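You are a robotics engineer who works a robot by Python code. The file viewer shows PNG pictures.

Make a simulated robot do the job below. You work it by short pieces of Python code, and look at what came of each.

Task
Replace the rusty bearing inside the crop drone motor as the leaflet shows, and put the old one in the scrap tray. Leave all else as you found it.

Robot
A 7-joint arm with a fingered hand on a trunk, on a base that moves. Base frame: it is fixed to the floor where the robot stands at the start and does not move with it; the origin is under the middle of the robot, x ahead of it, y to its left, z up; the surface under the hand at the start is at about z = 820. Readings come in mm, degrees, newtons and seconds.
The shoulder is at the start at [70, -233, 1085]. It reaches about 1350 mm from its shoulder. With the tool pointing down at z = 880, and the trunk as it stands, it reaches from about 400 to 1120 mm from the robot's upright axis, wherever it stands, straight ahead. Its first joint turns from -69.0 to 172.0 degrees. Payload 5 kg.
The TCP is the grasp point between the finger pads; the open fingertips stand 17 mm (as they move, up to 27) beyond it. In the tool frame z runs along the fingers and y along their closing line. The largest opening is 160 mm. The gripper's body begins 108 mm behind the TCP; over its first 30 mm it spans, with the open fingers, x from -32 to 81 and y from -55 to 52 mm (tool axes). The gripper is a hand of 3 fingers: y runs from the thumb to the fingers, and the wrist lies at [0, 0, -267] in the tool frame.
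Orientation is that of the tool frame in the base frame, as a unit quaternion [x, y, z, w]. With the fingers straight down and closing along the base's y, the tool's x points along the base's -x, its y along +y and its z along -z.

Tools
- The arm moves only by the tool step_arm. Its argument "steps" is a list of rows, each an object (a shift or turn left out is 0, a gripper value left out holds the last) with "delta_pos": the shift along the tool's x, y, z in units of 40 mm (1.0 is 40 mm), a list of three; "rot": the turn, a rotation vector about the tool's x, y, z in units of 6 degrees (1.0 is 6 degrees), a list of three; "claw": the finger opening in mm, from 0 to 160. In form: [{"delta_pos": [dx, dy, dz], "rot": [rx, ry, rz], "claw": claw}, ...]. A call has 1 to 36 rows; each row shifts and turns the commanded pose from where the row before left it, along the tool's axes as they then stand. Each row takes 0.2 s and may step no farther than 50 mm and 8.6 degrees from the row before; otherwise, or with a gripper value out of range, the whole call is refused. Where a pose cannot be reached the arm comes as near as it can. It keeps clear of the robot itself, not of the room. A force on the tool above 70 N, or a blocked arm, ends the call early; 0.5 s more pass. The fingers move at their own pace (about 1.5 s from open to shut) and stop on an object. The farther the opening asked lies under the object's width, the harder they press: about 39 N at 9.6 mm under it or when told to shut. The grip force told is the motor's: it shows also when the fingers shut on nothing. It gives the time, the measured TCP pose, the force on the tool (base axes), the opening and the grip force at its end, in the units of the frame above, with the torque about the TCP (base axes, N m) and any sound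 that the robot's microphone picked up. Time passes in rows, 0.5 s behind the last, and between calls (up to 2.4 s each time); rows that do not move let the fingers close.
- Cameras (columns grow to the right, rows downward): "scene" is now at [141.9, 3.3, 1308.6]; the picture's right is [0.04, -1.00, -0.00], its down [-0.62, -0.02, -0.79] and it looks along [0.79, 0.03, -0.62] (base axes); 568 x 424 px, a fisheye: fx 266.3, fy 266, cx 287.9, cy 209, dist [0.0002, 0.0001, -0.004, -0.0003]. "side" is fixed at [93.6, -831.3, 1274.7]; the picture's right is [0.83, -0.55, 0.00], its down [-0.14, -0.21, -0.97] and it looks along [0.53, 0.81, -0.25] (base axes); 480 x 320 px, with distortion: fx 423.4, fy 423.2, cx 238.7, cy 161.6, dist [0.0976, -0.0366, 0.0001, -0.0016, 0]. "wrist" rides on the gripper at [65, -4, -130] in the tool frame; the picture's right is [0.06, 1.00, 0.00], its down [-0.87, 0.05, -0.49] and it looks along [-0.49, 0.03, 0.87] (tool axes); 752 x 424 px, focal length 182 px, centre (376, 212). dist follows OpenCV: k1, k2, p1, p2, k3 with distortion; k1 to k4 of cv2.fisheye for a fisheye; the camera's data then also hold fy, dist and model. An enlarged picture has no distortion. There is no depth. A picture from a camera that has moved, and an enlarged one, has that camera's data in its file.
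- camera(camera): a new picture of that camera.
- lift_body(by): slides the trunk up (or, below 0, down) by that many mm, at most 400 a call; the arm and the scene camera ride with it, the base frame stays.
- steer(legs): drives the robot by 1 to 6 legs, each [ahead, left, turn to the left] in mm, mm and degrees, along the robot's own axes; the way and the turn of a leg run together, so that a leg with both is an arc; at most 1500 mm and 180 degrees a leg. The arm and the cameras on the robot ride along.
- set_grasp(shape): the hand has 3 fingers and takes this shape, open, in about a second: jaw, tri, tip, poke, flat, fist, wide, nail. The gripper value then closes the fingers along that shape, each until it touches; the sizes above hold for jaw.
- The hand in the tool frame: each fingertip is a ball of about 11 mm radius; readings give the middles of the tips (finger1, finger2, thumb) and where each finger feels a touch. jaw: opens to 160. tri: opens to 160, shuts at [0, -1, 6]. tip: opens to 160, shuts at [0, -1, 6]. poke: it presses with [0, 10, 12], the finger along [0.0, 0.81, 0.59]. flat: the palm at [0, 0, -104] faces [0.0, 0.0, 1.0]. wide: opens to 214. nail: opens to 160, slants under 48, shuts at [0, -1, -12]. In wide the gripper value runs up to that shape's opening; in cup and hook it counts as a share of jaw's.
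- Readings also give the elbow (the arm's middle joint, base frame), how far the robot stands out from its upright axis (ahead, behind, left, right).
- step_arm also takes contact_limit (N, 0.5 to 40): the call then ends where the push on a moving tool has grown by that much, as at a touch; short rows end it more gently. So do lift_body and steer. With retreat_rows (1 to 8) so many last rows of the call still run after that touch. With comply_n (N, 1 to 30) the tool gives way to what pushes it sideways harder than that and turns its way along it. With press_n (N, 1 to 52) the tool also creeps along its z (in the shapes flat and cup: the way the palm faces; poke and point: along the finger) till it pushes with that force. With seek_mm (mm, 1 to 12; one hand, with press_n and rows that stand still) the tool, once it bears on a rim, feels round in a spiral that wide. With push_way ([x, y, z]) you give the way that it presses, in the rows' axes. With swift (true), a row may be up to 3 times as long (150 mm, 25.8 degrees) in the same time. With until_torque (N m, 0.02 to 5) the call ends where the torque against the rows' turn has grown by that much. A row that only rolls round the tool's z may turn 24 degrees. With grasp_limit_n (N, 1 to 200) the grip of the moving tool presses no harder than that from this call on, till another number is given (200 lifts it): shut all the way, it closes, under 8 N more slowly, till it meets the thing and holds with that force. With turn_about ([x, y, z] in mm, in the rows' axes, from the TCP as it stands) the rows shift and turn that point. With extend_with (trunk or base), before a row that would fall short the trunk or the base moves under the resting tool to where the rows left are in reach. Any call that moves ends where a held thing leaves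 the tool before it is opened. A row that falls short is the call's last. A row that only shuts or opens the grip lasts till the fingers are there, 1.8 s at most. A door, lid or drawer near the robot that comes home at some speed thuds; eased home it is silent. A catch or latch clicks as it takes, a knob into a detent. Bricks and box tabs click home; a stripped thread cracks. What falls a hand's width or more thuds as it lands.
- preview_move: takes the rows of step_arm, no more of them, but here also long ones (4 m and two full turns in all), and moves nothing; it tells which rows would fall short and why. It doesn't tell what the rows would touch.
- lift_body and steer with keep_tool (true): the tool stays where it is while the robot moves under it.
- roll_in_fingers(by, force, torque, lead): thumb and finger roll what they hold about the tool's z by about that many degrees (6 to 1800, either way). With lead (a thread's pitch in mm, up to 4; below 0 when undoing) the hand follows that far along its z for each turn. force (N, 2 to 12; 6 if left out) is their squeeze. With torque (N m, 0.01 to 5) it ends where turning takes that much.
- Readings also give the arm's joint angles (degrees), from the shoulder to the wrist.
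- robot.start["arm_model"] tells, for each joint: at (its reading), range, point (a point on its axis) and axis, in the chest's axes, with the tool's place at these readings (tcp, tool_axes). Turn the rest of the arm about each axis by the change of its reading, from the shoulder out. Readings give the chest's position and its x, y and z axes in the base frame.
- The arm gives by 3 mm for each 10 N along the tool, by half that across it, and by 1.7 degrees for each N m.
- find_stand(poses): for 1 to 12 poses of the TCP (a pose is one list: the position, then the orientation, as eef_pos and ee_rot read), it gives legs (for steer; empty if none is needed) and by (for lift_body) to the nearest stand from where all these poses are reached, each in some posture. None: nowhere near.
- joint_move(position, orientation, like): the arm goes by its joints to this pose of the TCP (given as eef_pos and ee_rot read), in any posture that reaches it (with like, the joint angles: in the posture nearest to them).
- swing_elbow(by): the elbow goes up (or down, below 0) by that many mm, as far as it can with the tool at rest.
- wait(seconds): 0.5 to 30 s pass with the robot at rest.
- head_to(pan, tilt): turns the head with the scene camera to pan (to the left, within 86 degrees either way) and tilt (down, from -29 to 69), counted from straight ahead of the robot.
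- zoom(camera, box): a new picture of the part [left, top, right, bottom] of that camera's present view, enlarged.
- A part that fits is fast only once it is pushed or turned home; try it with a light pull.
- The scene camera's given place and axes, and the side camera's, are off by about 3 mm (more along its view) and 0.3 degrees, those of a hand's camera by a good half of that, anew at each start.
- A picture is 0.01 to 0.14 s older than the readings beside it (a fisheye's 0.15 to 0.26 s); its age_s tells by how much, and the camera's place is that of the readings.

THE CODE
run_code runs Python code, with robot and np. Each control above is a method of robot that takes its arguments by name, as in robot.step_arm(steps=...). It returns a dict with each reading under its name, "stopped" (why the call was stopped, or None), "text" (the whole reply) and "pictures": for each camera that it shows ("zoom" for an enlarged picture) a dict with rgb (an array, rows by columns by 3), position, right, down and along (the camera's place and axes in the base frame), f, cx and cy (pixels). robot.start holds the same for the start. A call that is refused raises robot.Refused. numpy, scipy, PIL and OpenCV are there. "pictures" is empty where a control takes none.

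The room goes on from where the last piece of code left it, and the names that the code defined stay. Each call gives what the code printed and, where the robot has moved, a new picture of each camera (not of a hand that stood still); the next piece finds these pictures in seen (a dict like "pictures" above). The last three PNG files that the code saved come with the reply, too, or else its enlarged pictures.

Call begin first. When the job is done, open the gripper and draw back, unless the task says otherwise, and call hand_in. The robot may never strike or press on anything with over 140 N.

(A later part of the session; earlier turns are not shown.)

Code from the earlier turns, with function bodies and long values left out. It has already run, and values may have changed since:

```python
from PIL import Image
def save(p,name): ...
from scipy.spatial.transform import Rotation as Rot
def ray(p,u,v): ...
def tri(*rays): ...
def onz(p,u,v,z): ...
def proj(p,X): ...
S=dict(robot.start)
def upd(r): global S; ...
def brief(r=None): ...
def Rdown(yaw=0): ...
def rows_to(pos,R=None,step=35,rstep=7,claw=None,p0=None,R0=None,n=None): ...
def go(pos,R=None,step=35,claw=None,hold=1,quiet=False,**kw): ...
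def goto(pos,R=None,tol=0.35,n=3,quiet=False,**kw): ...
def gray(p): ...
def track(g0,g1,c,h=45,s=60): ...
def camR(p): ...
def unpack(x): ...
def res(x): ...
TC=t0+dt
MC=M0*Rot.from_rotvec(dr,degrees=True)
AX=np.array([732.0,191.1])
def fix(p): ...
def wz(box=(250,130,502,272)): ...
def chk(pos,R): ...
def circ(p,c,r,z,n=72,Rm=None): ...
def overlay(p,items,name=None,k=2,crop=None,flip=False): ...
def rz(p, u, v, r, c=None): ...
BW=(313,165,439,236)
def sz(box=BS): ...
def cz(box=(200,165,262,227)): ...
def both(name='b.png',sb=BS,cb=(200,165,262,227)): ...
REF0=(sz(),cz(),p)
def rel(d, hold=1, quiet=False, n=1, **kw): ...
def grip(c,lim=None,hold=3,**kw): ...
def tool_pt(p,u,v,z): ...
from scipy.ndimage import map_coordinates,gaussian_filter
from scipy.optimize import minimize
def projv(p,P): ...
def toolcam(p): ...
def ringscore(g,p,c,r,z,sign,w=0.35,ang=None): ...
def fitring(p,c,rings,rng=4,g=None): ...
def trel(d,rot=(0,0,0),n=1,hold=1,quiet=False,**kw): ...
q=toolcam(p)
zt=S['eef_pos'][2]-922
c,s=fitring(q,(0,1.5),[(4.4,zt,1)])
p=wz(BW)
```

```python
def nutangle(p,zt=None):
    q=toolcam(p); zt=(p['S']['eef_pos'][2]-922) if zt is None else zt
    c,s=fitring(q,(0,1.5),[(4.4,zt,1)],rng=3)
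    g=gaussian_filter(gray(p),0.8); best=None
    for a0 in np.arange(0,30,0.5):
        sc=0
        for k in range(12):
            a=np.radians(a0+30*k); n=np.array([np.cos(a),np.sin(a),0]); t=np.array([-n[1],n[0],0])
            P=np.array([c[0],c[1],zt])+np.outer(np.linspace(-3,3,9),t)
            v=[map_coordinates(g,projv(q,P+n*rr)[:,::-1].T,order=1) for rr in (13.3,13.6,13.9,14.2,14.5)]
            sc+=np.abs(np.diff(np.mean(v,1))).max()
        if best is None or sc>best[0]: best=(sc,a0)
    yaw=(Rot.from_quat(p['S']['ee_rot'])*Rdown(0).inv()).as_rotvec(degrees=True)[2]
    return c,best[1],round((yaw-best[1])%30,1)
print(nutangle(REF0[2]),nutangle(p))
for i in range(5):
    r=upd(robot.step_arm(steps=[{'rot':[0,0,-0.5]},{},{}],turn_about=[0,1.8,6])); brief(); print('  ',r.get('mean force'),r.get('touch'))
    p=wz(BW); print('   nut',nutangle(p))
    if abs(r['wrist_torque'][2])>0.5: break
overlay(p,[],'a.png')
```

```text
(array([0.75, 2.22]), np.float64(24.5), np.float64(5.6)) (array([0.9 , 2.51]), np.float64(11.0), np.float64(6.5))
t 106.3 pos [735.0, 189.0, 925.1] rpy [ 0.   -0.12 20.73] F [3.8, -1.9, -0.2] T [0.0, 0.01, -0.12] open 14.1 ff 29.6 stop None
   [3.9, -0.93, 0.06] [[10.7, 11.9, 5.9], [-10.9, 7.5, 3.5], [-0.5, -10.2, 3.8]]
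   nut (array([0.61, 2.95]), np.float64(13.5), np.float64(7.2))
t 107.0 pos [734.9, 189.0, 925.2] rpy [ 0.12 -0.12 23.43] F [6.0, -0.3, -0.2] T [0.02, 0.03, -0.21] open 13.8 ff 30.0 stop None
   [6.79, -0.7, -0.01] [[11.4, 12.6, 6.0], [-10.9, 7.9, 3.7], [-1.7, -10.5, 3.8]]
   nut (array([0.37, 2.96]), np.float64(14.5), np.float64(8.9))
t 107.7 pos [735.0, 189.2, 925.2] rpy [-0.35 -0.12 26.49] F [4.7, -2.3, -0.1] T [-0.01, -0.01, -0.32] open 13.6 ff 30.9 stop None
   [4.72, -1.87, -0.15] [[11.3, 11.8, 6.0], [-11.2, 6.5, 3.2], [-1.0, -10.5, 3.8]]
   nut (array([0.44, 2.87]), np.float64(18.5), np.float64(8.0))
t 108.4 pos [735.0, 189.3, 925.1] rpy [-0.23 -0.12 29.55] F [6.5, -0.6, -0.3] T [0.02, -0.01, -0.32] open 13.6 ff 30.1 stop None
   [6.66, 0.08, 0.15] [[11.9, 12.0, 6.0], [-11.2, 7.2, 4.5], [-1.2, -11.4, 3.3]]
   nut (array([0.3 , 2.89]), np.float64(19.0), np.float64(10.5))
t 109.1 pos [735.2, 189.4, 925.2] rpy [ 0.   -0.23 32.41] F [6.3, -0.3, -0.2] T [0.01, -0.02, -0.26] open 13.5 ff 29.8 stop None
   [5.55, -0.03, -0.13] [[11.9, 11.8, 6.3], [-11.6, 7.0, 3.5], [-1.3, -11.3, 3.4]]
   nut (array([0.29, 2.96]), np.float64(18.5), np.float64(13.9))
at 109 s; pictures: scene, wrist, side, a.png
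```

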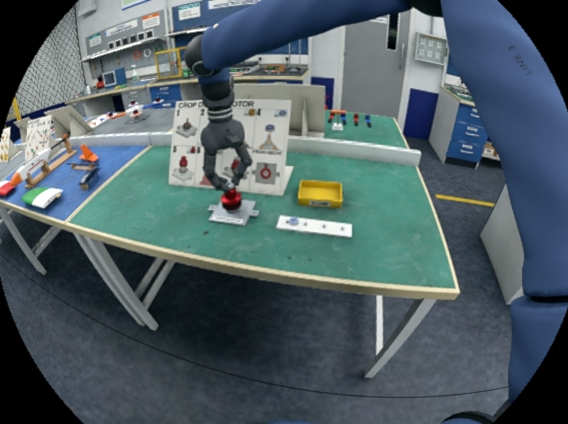

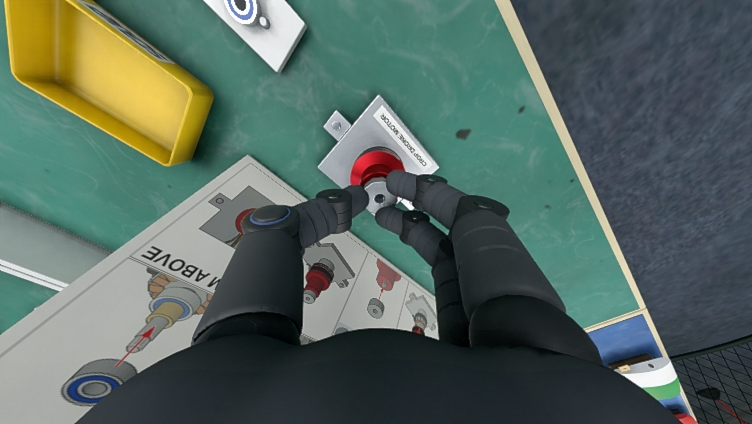

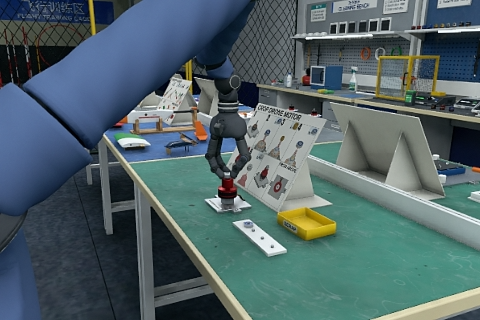

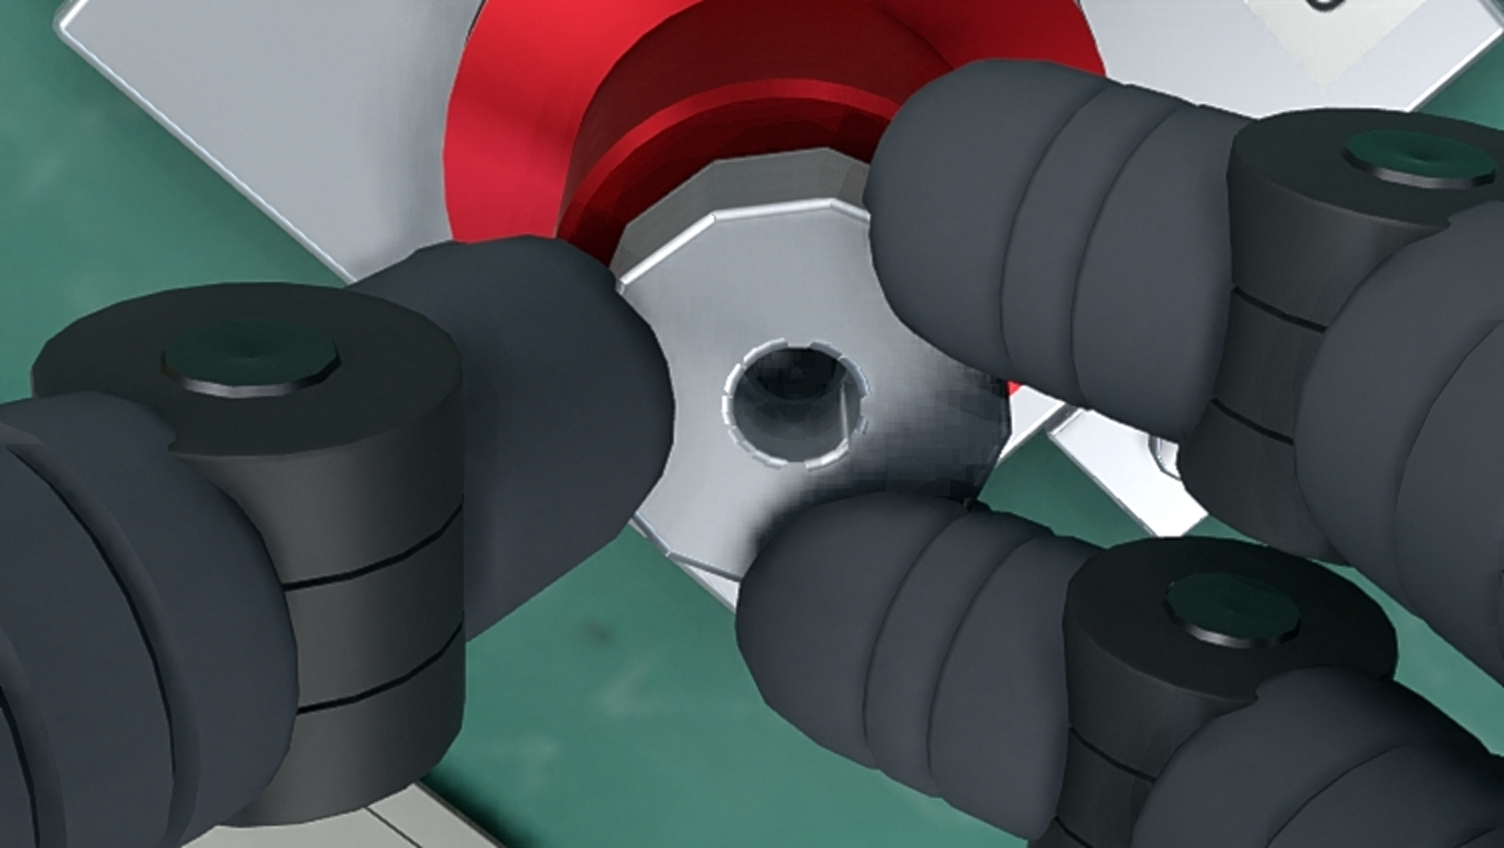

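```python
for i in range(6):
    r=upd(robot.step_arm(steps=[{'rot':[0,0,-0.8]},{},{}],turn_about=[0.2,2.6,6])); brief(); print('  ',r.get('mean force'),r.get('touch'))
    p=wz(BW); print('   nut',nutangle(p))
    if abs(r['wrist_torque'][2])>0.5: break
overlay(p,[],'a.png')
```

```text
t 109.8 pos [735.2, 189.7, 925.2] rpy [ 0.   -0.47 37.56] F [5.9, 1.0, -0.8] T [-0.01, -0.01, -0.2] open 13.5 ff 29.9 stop None
   [5.84, 0.85, 0.11] [[11.6, 10.8, 5.7], [-11.2, 6.4, 3.7], [-1.1, -10.5, 3.5]]
   nut (array([0.29, 2.87]), np.float64(17.5), np.float64(20.1))
t 110.5 pos [735.0, 191.4, 924.9] rpy [-0.12 -0.35 42.56] F [5.5, 0.9, 0.4] T [0.02, 0.05, -0.15] open 13.8 ff 29.9 stop None
   [4.63, 0.79, 0.22] [[12.4, 12.1, 6.2], [-10.9, 6.9, 4.1], [-1.1, -10.2, 3.0]]
   nut (array([0.42, 2.99]), np.float64(17.5), np.float64(25.1))
t 111.4 pos [735.1, 191.5, 924.9] rpy [-0.12 -0.24 47.54] F [4.0, 2.4, 0.3] T [0.02, 0.09, -0.07] open 14.0 ff 29.5 stop None
   [5.32, 1.36, -0.16] [[11.6, 12.2, 6.3], [-11.5, 7.7, 5.2], [-0.9, -9.5, 2.6]]
   nut (array([0.36, 3.22]), np.float64(16.5), np.float64(1.0))
t 112.0 pos [735.6, 190.1, 924.4] rpy [ 0.12 -0.24 52.46] F [4.2, -0.3, 0.3] T [0.01, 0.02, -0.06] open 14.0 ff 29.8 stop None
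   [3.72, -0.55, -0.08] [[11.4, 12.1, 5.4], [-11.4, 8.3, 3.8], [-0.9, -9.7, 2.8]]
   nut (array([0.73, 3.07]), np.float64(16.0), np.float64(6.5))
t 112.7 pos [735.8, 190.3, 924.4] rpy [ 0.12 -0.12 57.13] F [2.5, 0.7, -0.3] T [0.06, 0.04, -0.03] open 14.0 ff 30.3 stop None
   [3.16, -0.88, 0.01] [[10.8, 12.6, 6.4], [-10.7, 8.2, 4.0], [-1.2, -10.7, 3.5]]
   nut (array([0.72, 3.13]), np.float64(16.0), np.float64(11.1))
t 113.4 pos [735.8, 190.6, 924.4] rpy [ 0.12  0.   62.01] F [3.3, -0.2, -0.2] T [0.04, 0.01, -0.04] open 14.0 ff 30.1 stop None
   [3.91, 0.15, 0.41] [[10.9, 12.0, 6.0], [-10.9, 7.8, 4.4], [-0.6, -10.4, 3.0]]
   nut (array([0.71, 3.1 ]), np.float64(16.0), np.float64(16.0))
at 113 s; pictures: scene, wrist, side, a.png
```

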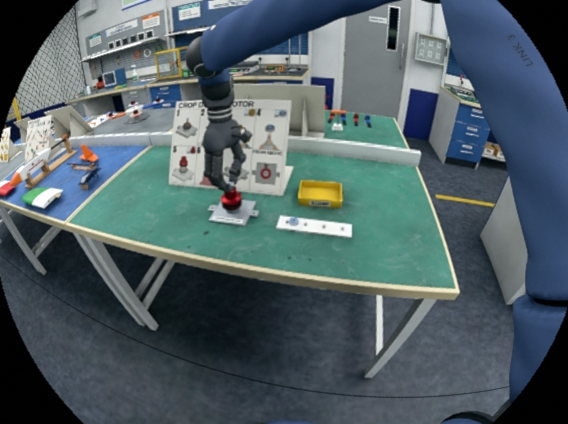

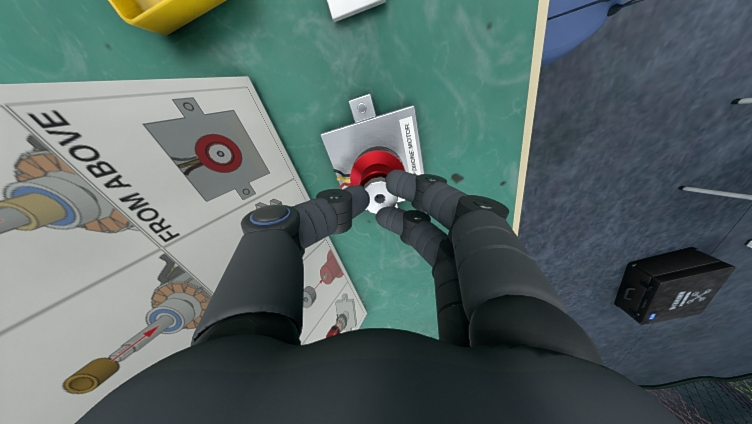

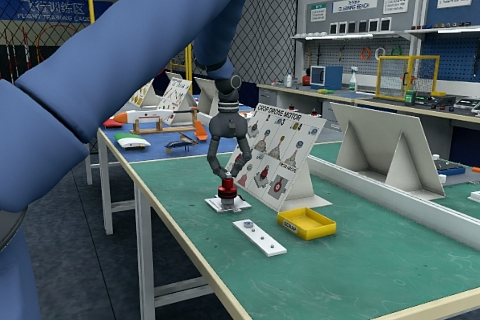

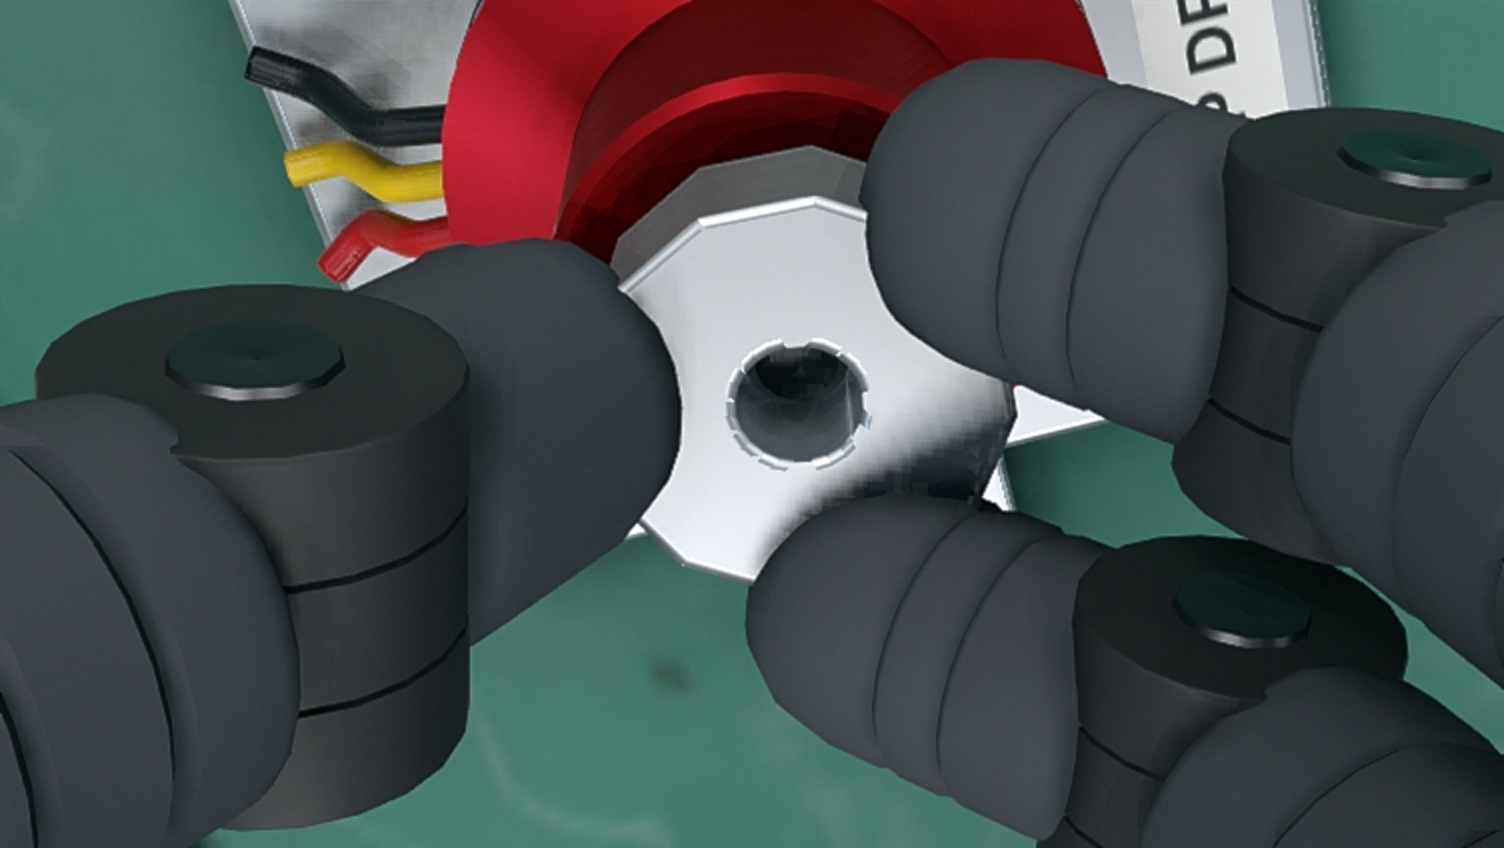

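```python
grip(32,hold=1)
trel([0,0,0],(0,0,62),n=4,hold=2,turn_about=[0.5,2.8,0])
def center_on(ztop,rings,target=(0,1.8),tol=0.5,n=3,rng=4):
    for i in range(n):
        p=wz(BW); q=toolcam(p); zt=S['eef_pos'][2]-ztop
        c,s=fitring(q,target,[(r,zt+dz,sg) for r,dz,sg in rings],rng=rng); e=c-np.array(target); print('  centre',c,round(s,1))
        if np.linalg.norm(e)<tol or i==n-1: break
        trel([e[0],e[1],0],quiet=True)
    return q,c,zt
q,c,zt=center_on(922.2,[(4.4,0,1)]); brief()
s0=sz()
r=upd(robot.roll_in_fingers(by=-360,force=6,lead=-1.25)); print(r['text'])
p=wz(BW); overlay(p,[],'a.png'); s1,_=both()
```

```text
t 114.8 pos [734.2, 190.3, 923.2] rpy [ 0.12  0.   62.01] F [0.3, -0.4, 0.0] T [0.01, 0.0, 0.0] open 33.0 ff 0.0 stop None
   mean [1.46, 0.11, -0.12] [[15.3, 25.6, 5.3], [-15.2, 26.6, 6.2], [-0.6, -28.0, 4.8]] []
t 116.1 pos [733.5, 188.5, 926.0] rpy [ 0.23 -0.46 -0.46] F [-0.8, -0.4, -0.2] T [0.0, 0.03, -0.02] open 32.5 ff 0.1 stop None
   mean [0.16, 0.14, 0.34]
  centre [0.76 2.68] 9.5
  centre [-0.18  0.52] 9.7
  centre [-0.5   1.53] 9.5
t 117.1 pos [732.6, 190.7, 924.7] rpy [ 0.23 -0.34 -0.11] F [-0.4, 0.4, -0.6] T [0.02, 0.0, 0.03] open 32.5 ff 0.1 stop None
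time_s: 141.3
eef_pos: [732.0, 191.9, 926.7]
ee_rot: [1.0, 0.003, -0.001, 0.0]
contact_force: [0.2, 0.5, 0.0]
mean force: [-0.12, 0.0, -0.15]
wrist_torque: [0.03, -0.02, 0.03]
opening: 23.5
finger_force: 0.0
shape: tip
fingertips: [[15.4, 23.3, 7.0], [-14.5, 22.5, 6.7], [-0.3, -23.8, 5.7]]
joint angles: [133.9, -4.9, -127.4, 91.6, -47.0, 42.5, -82.0]
elbow: [485.3, -154.8, 1451.9]
trunk travel left (down, up): [-475.0, 465.0]
robot x, y, heading: [1.6, 3.2, -0.1]
stands out: [821.0, 280.0, 280.0, 309.0]
chest position: [3.9, -1.1, 1084.3]
chest axes: [[1.0, 0.0, -0.0045], [0.0, 1.0, 0.0008], [0.0045, -0.0008, 1.0]]
head pan, tilt: [2.3, 37.8]
fingers rolled: -360.0
strokes: 3
at 141 s; pictures: scene, wrist, side, a.png, b.png
```

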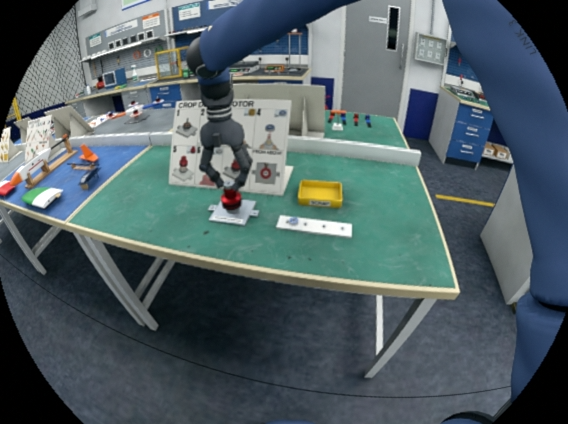

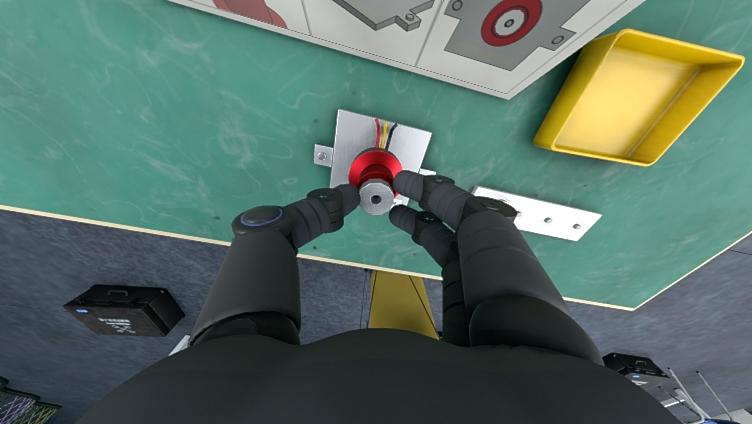

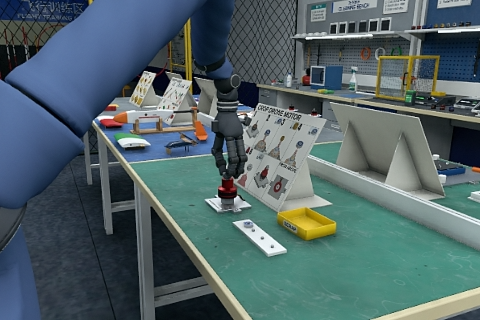

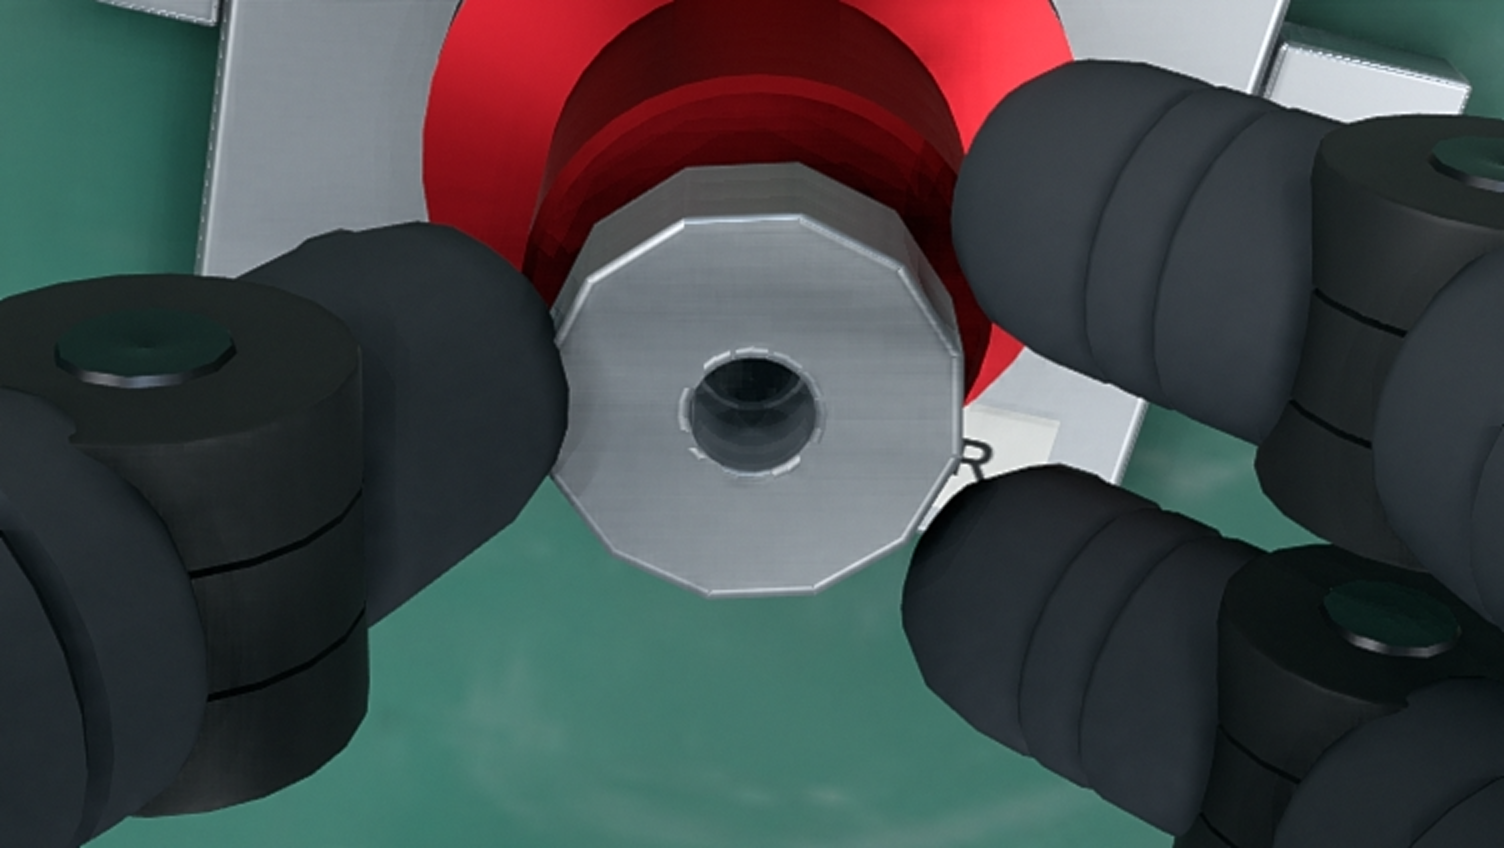

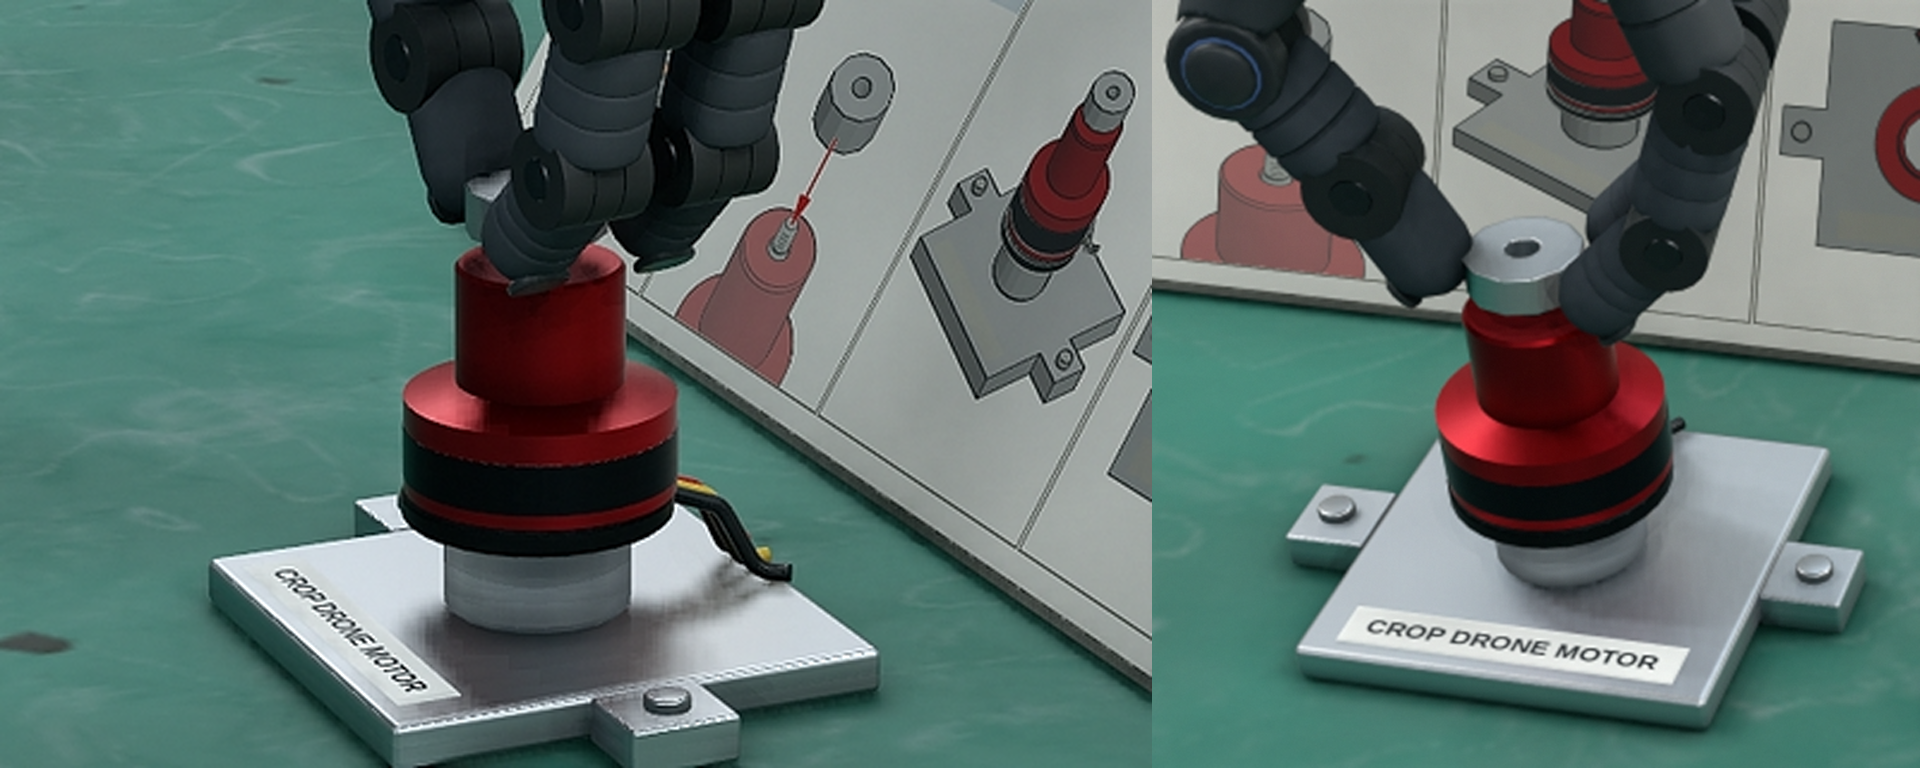

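```python
r=upd(robot.roll_in_fingers(by=-720,force=6,lead=-1.25)); print(r['text'])
p=wz(BW); overlay(p,[],'a.png',k=1); s1,_=both()
```

```text
time_s: 198.3
eef_pos: [730.9, 191.4, 930.0]
ee_rot: [1.0, 0.006, -0.003, 0.002]
contact_force: [-0.5, 1.6, -0.5]
mean force: [0.26, 0.31, 0.56]
wrist_torque: [-0.01, 0.02, -0.01]
opening: 22.9
finger_force: 0.0
shape: tip
fingertips: [[14.7, 22.0, 6.7], [-14.8, 22.1, 7.2], [0.2, -24.5, 4.8]]
touch: [-, -, [-1.6, -14.7, 5.1]]
joint angles: [122.1, 0.2, -110.0, 87.7, -72.0, 33.0, -93.8]
elbow: [552.5, -199.7, 1372.6]
trunk travel left (down, up): [-474.0, 466.0]
robot x, y, heading: [1.6, 3.2, -0.1]
stands out: [822.0, 280.0, 280.0, 312.0]
chest position: [4.1, -0.9, 1083.2]
chest axes: [[1.0, 0.0, -0.0048], [0.0, 1.0, 0.001], [0.0048, -0.001, 1.0]]
head pan, tilt: [2.3, 37.8]
fingers rolled: -720.0
strokes: 5
at 198 s; pictures: scene, wrist, side, a.png, b.png
```

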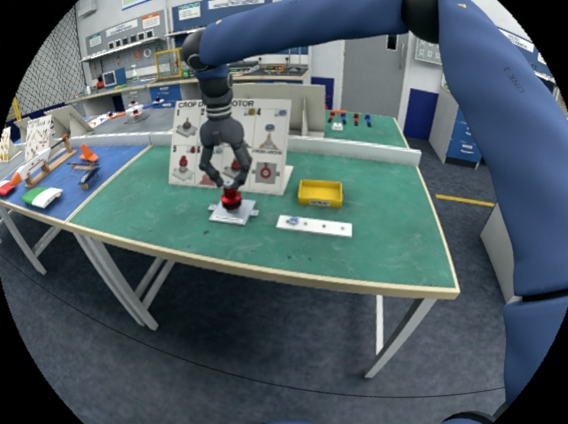

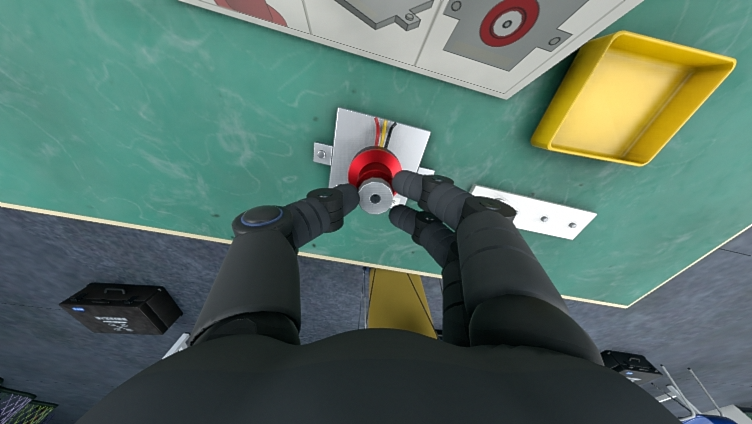

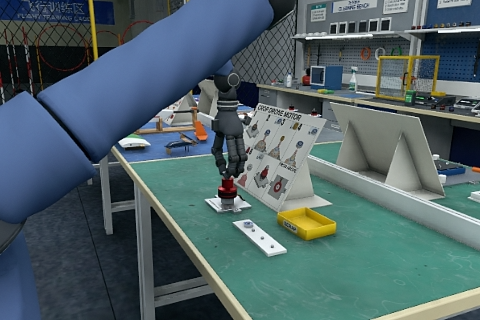

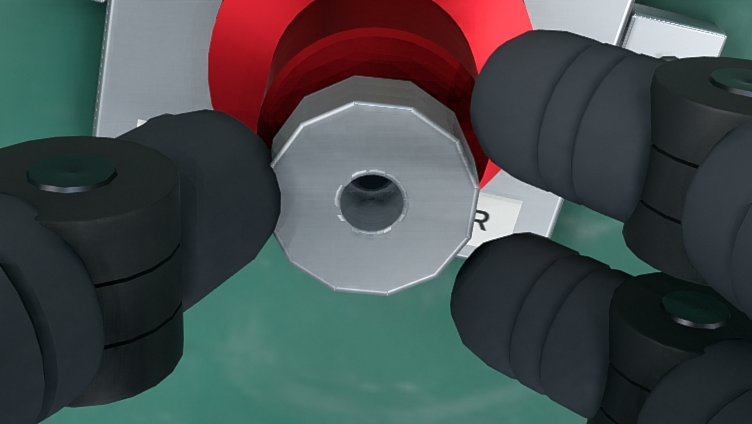

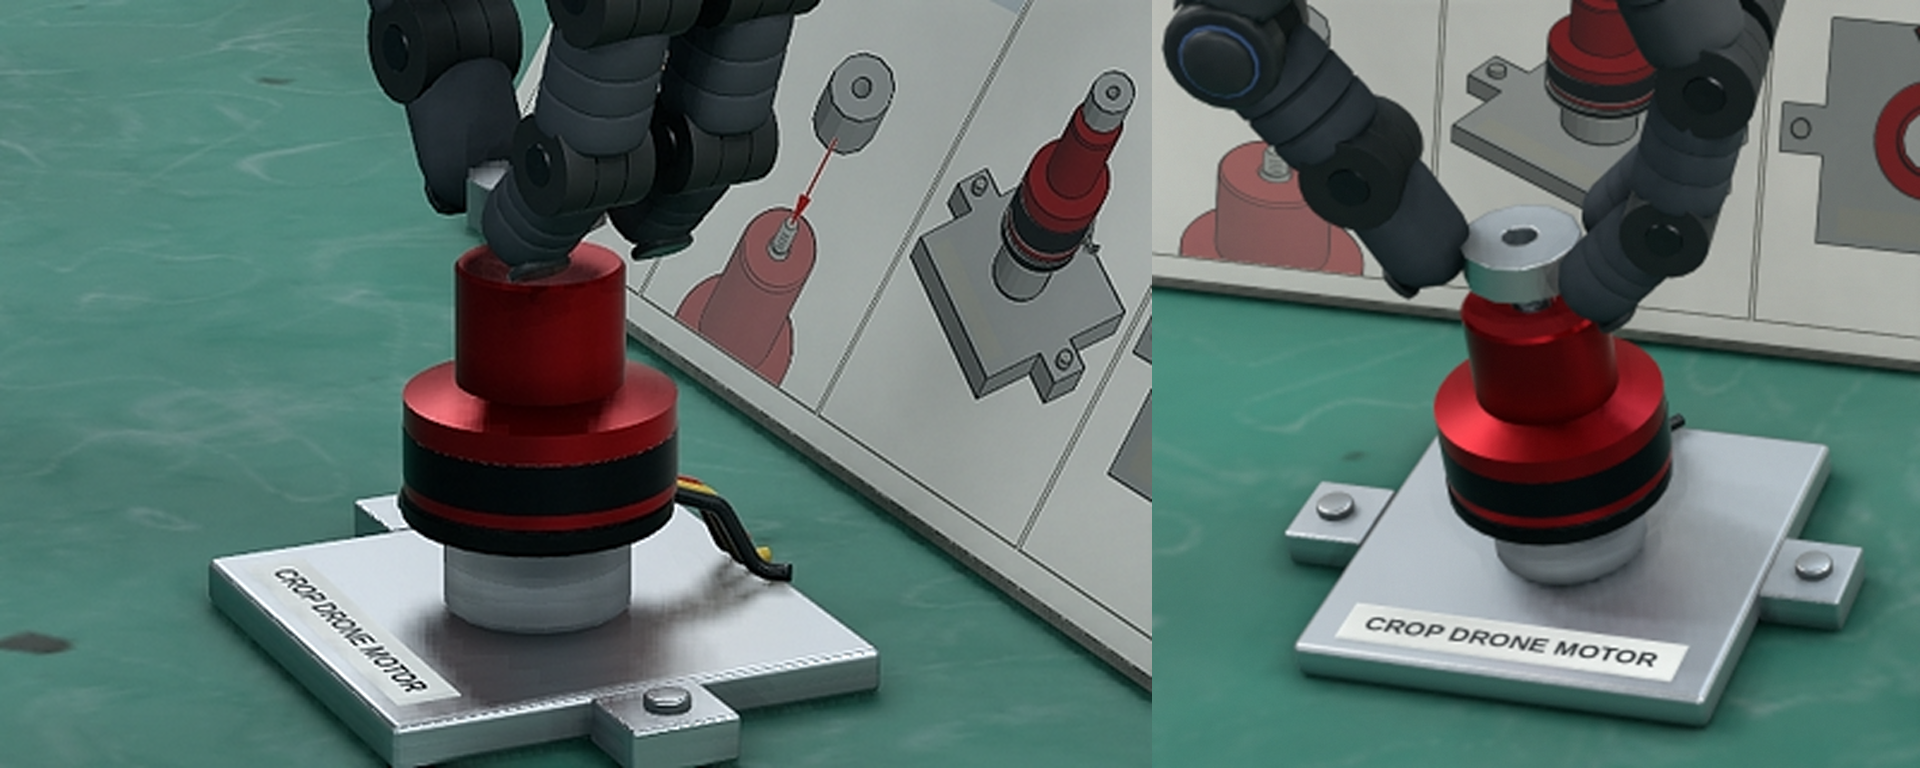

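```python
grip(30,hold=1)
q,c,zt=center_on(926,[(4.4,0,1)],target=(0,0.3)); brief()
r=upd(robot.roll_in_fingers(by=-720,force=6,lead=-1.25)); print(r['text'])
p=wz(BW); overlay(p,[],'a.png',k=1); s1,_=both()
```

```text
t 199.1 pos [730.9, 191.0, 929.9] rpy [  -0.54   -0.36 -179.31] F [0.9, -0.1, 0.8] T [-0.01, 0.01, -0.03] open 28.3 ff 0.0 stop None
   mean [0.15, 0.16, -0.08] [[14.9, 23.8, 7.3], [-15.1, 25.8, 7.3], [0.4, -27.6, 4.8]] []
  centre [-0.52 -1.01] 9.5
  centre [1.18 0.16] 8.9
  centre [-0.22  0.23] 9.2
t 200.2 pos [732.7, 191.3, 929.0] rpy [  -0.72   -0.54 -179.31] F [-0.4, 0.0, -0.7] T [0.02, 0.03, 0.0] open 28.3 ff 0.0 stop None
time_s: 230.4
eef_pos: [731.4, 191.1, 934.6]
ee_rot: [0.76, 0.649, -0.007, -0.001]
contact_force: [0.4, -0.1, -0.9]
wrist_torque: [0.0, 0.03, -0.02]
opening: 17.3
finger_force: 5.5
shape: tip
fingertips: [[14.8, 14.7, 6.1], [-14.2, 15.9, 6.6], [0.5, -23.0, 4.9]]
touch: [[10.5, 7.2, 6.3], [-8.2, 9.2, 5.8], [-1.0, -13.4, 5.3]]
joint angles: [127.1, -1.6, -116.7, 88.7, -63.6, 38.0, -170.8]
elbow: [529.0, -183.4, 1405.6]
trunk travel left (down, up): [-474.0, 466.0]
robot x, y, heading: [1.6, 3.2, -0.1]
stands out: [803.0, 280.0, 283.0, 312.0]
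chest position: [5.4, -1.3, 1083.8]
chest axes: [[1.0, 0.0, -0.0047], [0.0, 1.0, 0.001], [0.0047, -0.001, 1.0]]
head pan, tilt: [2.3, 37.8]
fingers rolled: -440.0
strokes: 3
stopped: it has come off its thread and is still held
at 230 s; pictures: scene, wrist, side, a.png, b.png
```

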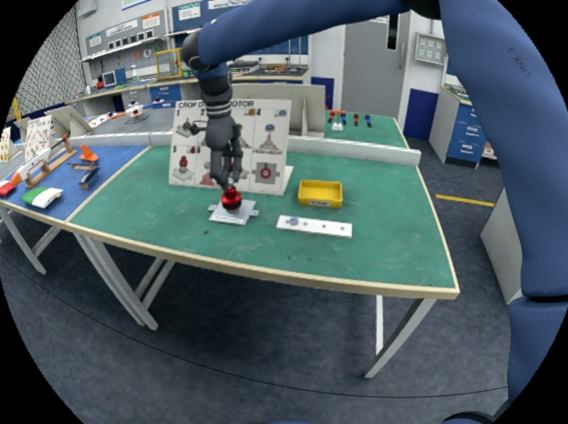

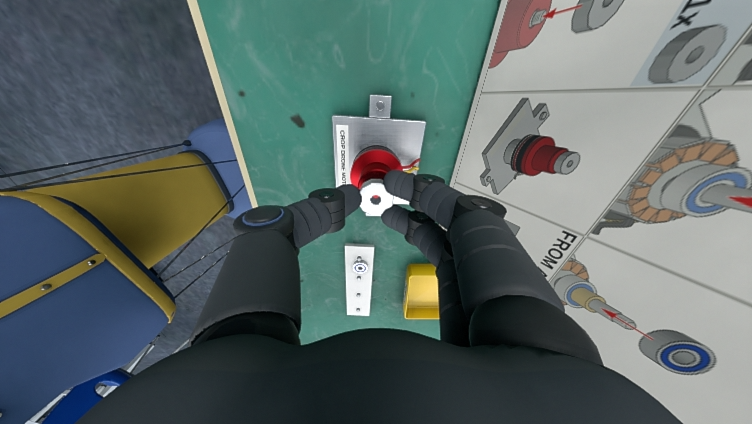

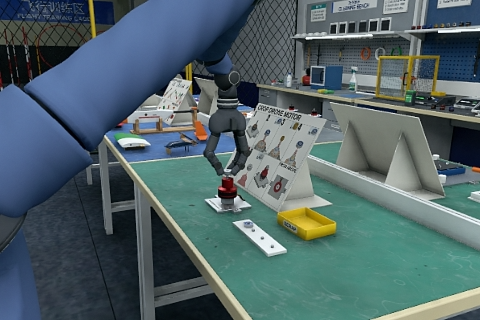

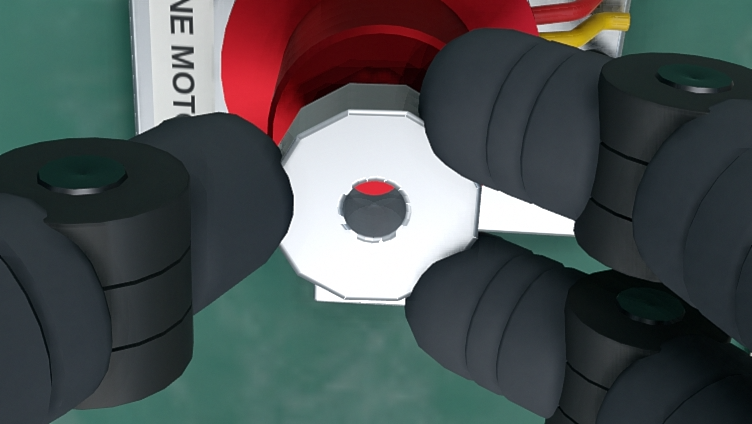

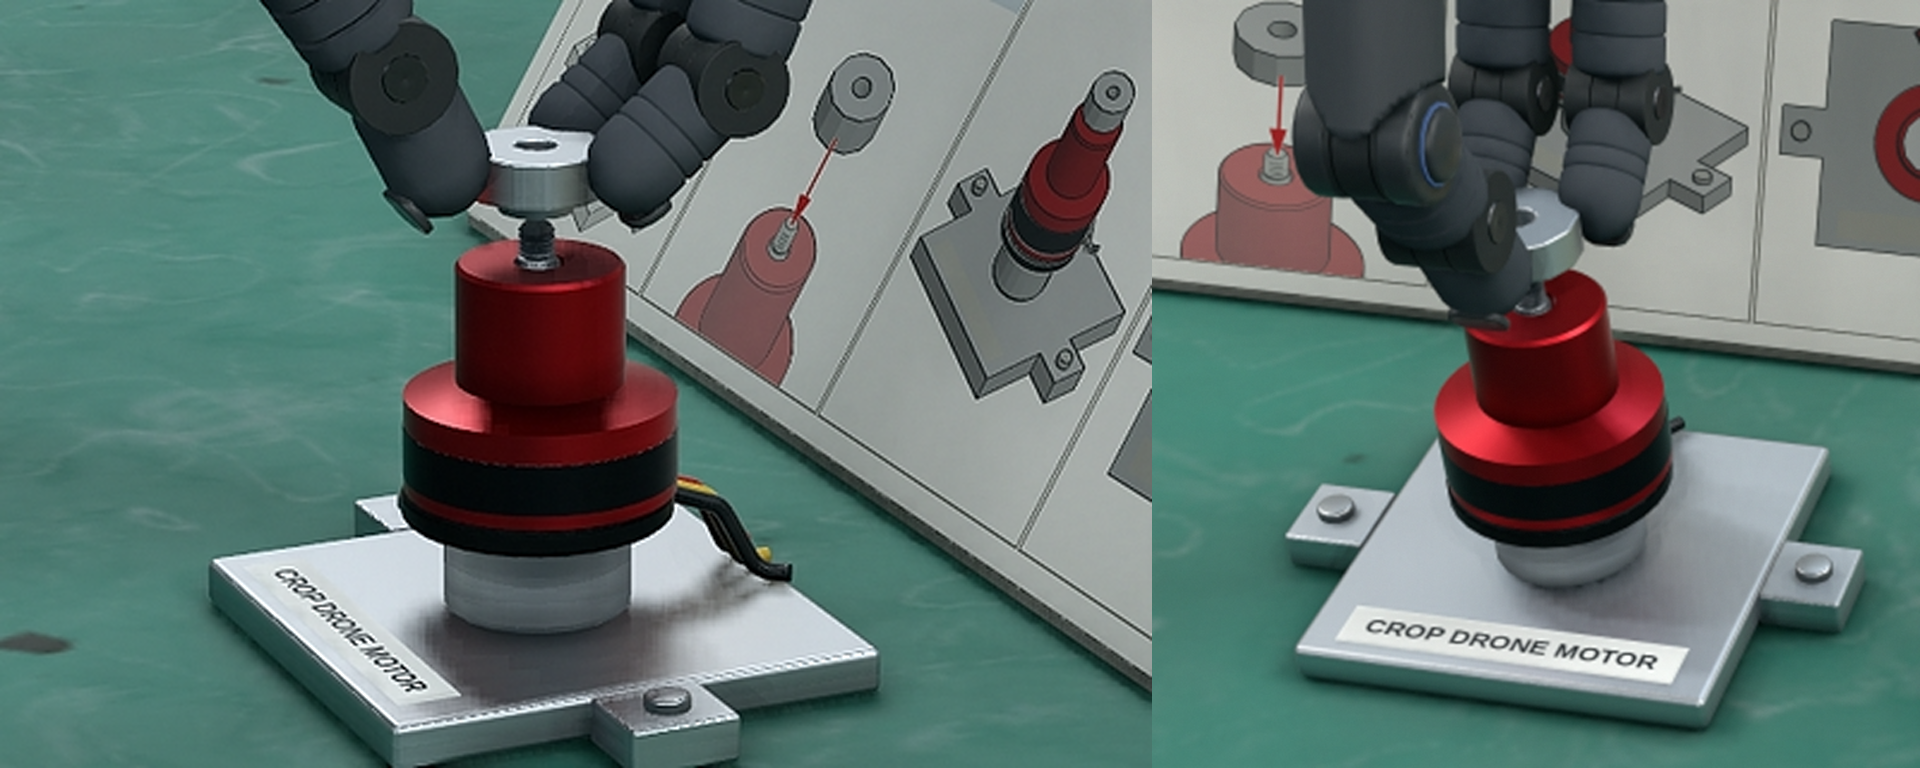

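```python
grip(0,10,hold=2)
rel([0,0,30],n=4,hold=1)
trel([0,0,0],(0,0,261),n=18,hold=2)
print(S['joint angles'],S['touch'])
p=wz((313,140,439,211)); save(p,'a.png'); both()
```

```text
t 231.2 pos [731.4, 191.1, 934.5] rpy [ -0.91   0.13 -99.01] F [0.4, 0.3, -0.5] T [0.01, -0.01, 0.02] open 16.6 ff 6.7 stop None
   mean [0.11, 0.19, 0.12] [[14.8, 14.7, 6.1], [-14.3, 14.9, 6.0], [0.1, -21.3, 4.0]] [('touch', [[9.4, 8.9, 6.5], [-9.6, 9.5, 5.9], [-1.1, -12.7, 5.0]])]
t 232.5 pos [730.6, 190.7, 966.2] rpy [ -0.91   0.13 -99.01] F [-0.8, 0.5, -1.0] T [0.0, 0.0, -0.03] open 16.6 ff 7.3 stop None
   mean None
t 236.9 pos [731.9, 190.4, 965.4] rpy [-0.46  0.46  0.23] F [0.3, -0.2, -0.4] T [-0.05, -0.01, -0.01] open 16.8 ff 6.9 stop None
   mean [0.28, 0.01, -0.03]
[126.0, -0.6, -111.7, 86.5, -71.0, 37.3, 86.1] [[9.7, 7.9, 6.0], [-9.0, 8.6, 6.4], [-0.4, -14.7, 5.3]]
at 237 s; pictures: scene, wrist, side, a.png, b.png
```

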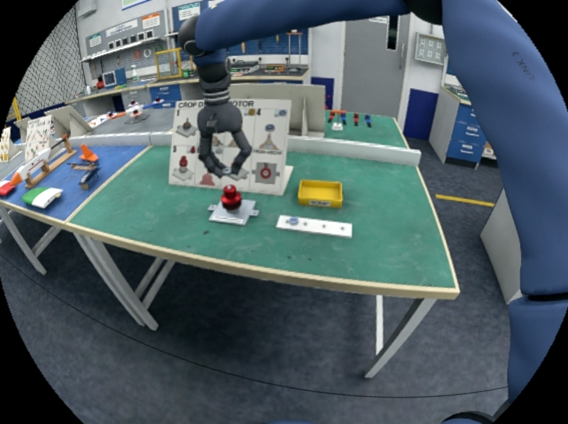

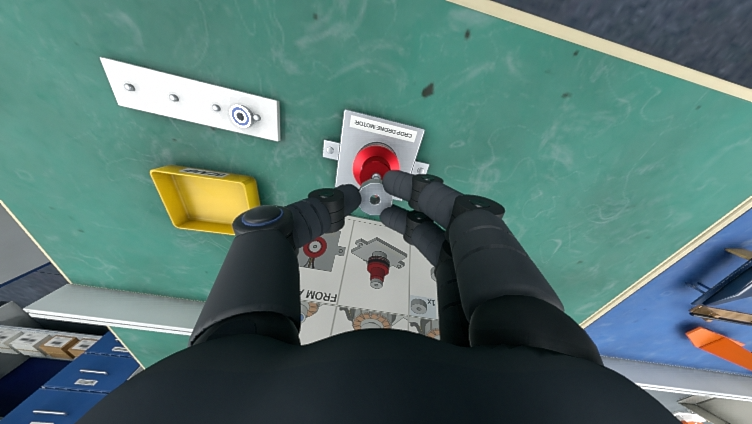

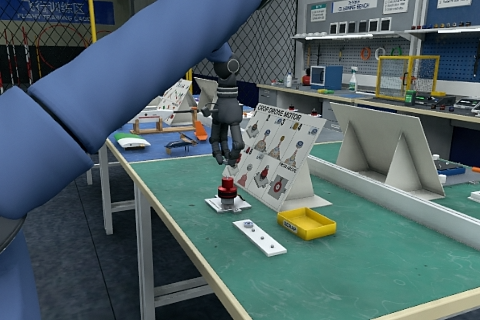

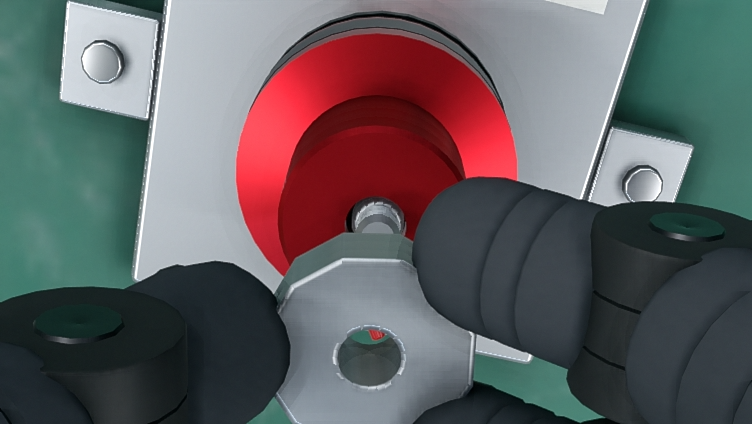

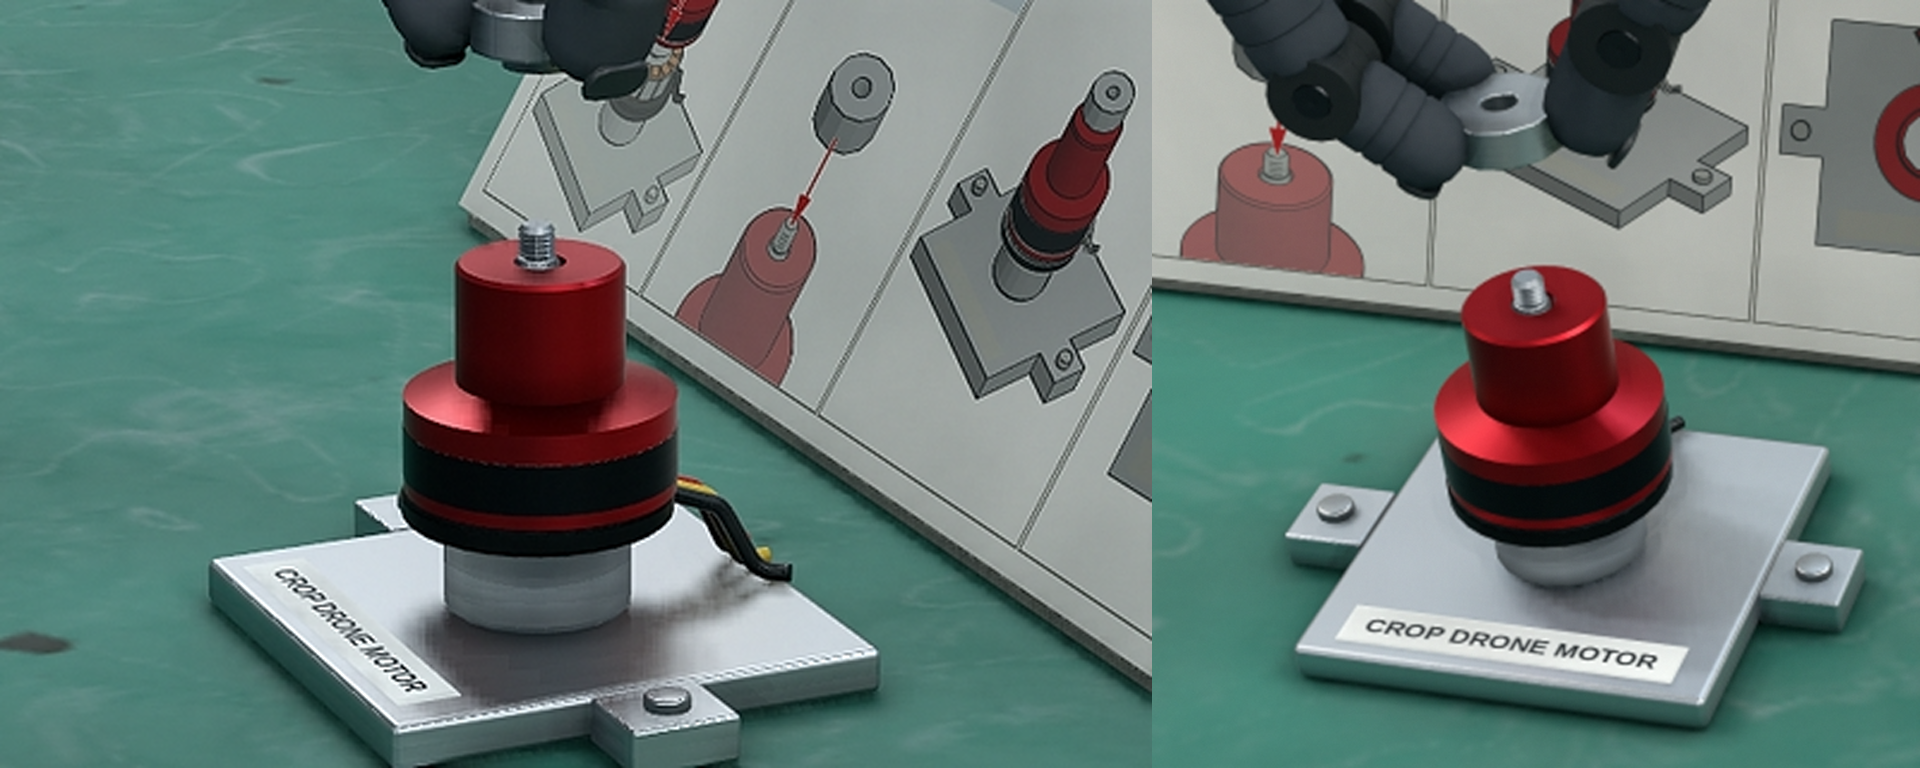

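```python
SV=[]
for pos in [[705,40,940],[705,-30,900],[700,-100,900]]:
    go(pos,Rdown(0),step=25,hold=3); SV.append(wz((250,95,502,237)))
Image.fromarray(np.vstack([s['rgb'] for s in SV])).save('a.png')
print(S['touch'])
BS2=(225,205,305,259); CB2=(272,180,357,265)
both('b.png',BS2,CB2)
```

```text
t 239.1 pos [704.4, 41.9, 938.0] rpy [-0.23  0.11 -0.34] F [-0.2, 0.6, 0.3] T [0.02, -0.02, -0.02] open 17.1 ff 7.5 stop None
t 240.6 pos [706.0, -29.4, 900.0] rpy [0.   0.23 0.11] F [-0.1, 0.2, 0.7] T [0.04, 0.0, -0.01] open 17.8 ff 6.7 stop None
t 242.1 pos [700.0, -101.6, 902.1] rpy [0.23 0.   0.23] F [-0.4, 0.0, -0.2] T [-0.01, 0.01, 0.01] open 17.8 ff 7.1 stop None
[[9.1, 9.5, 5.9], [-9.0, 9.8, 6.0], [-0.9, -14.5, 4.3]]
at 242 s; pictures: scene, wrist, side, a.png, b.png
```

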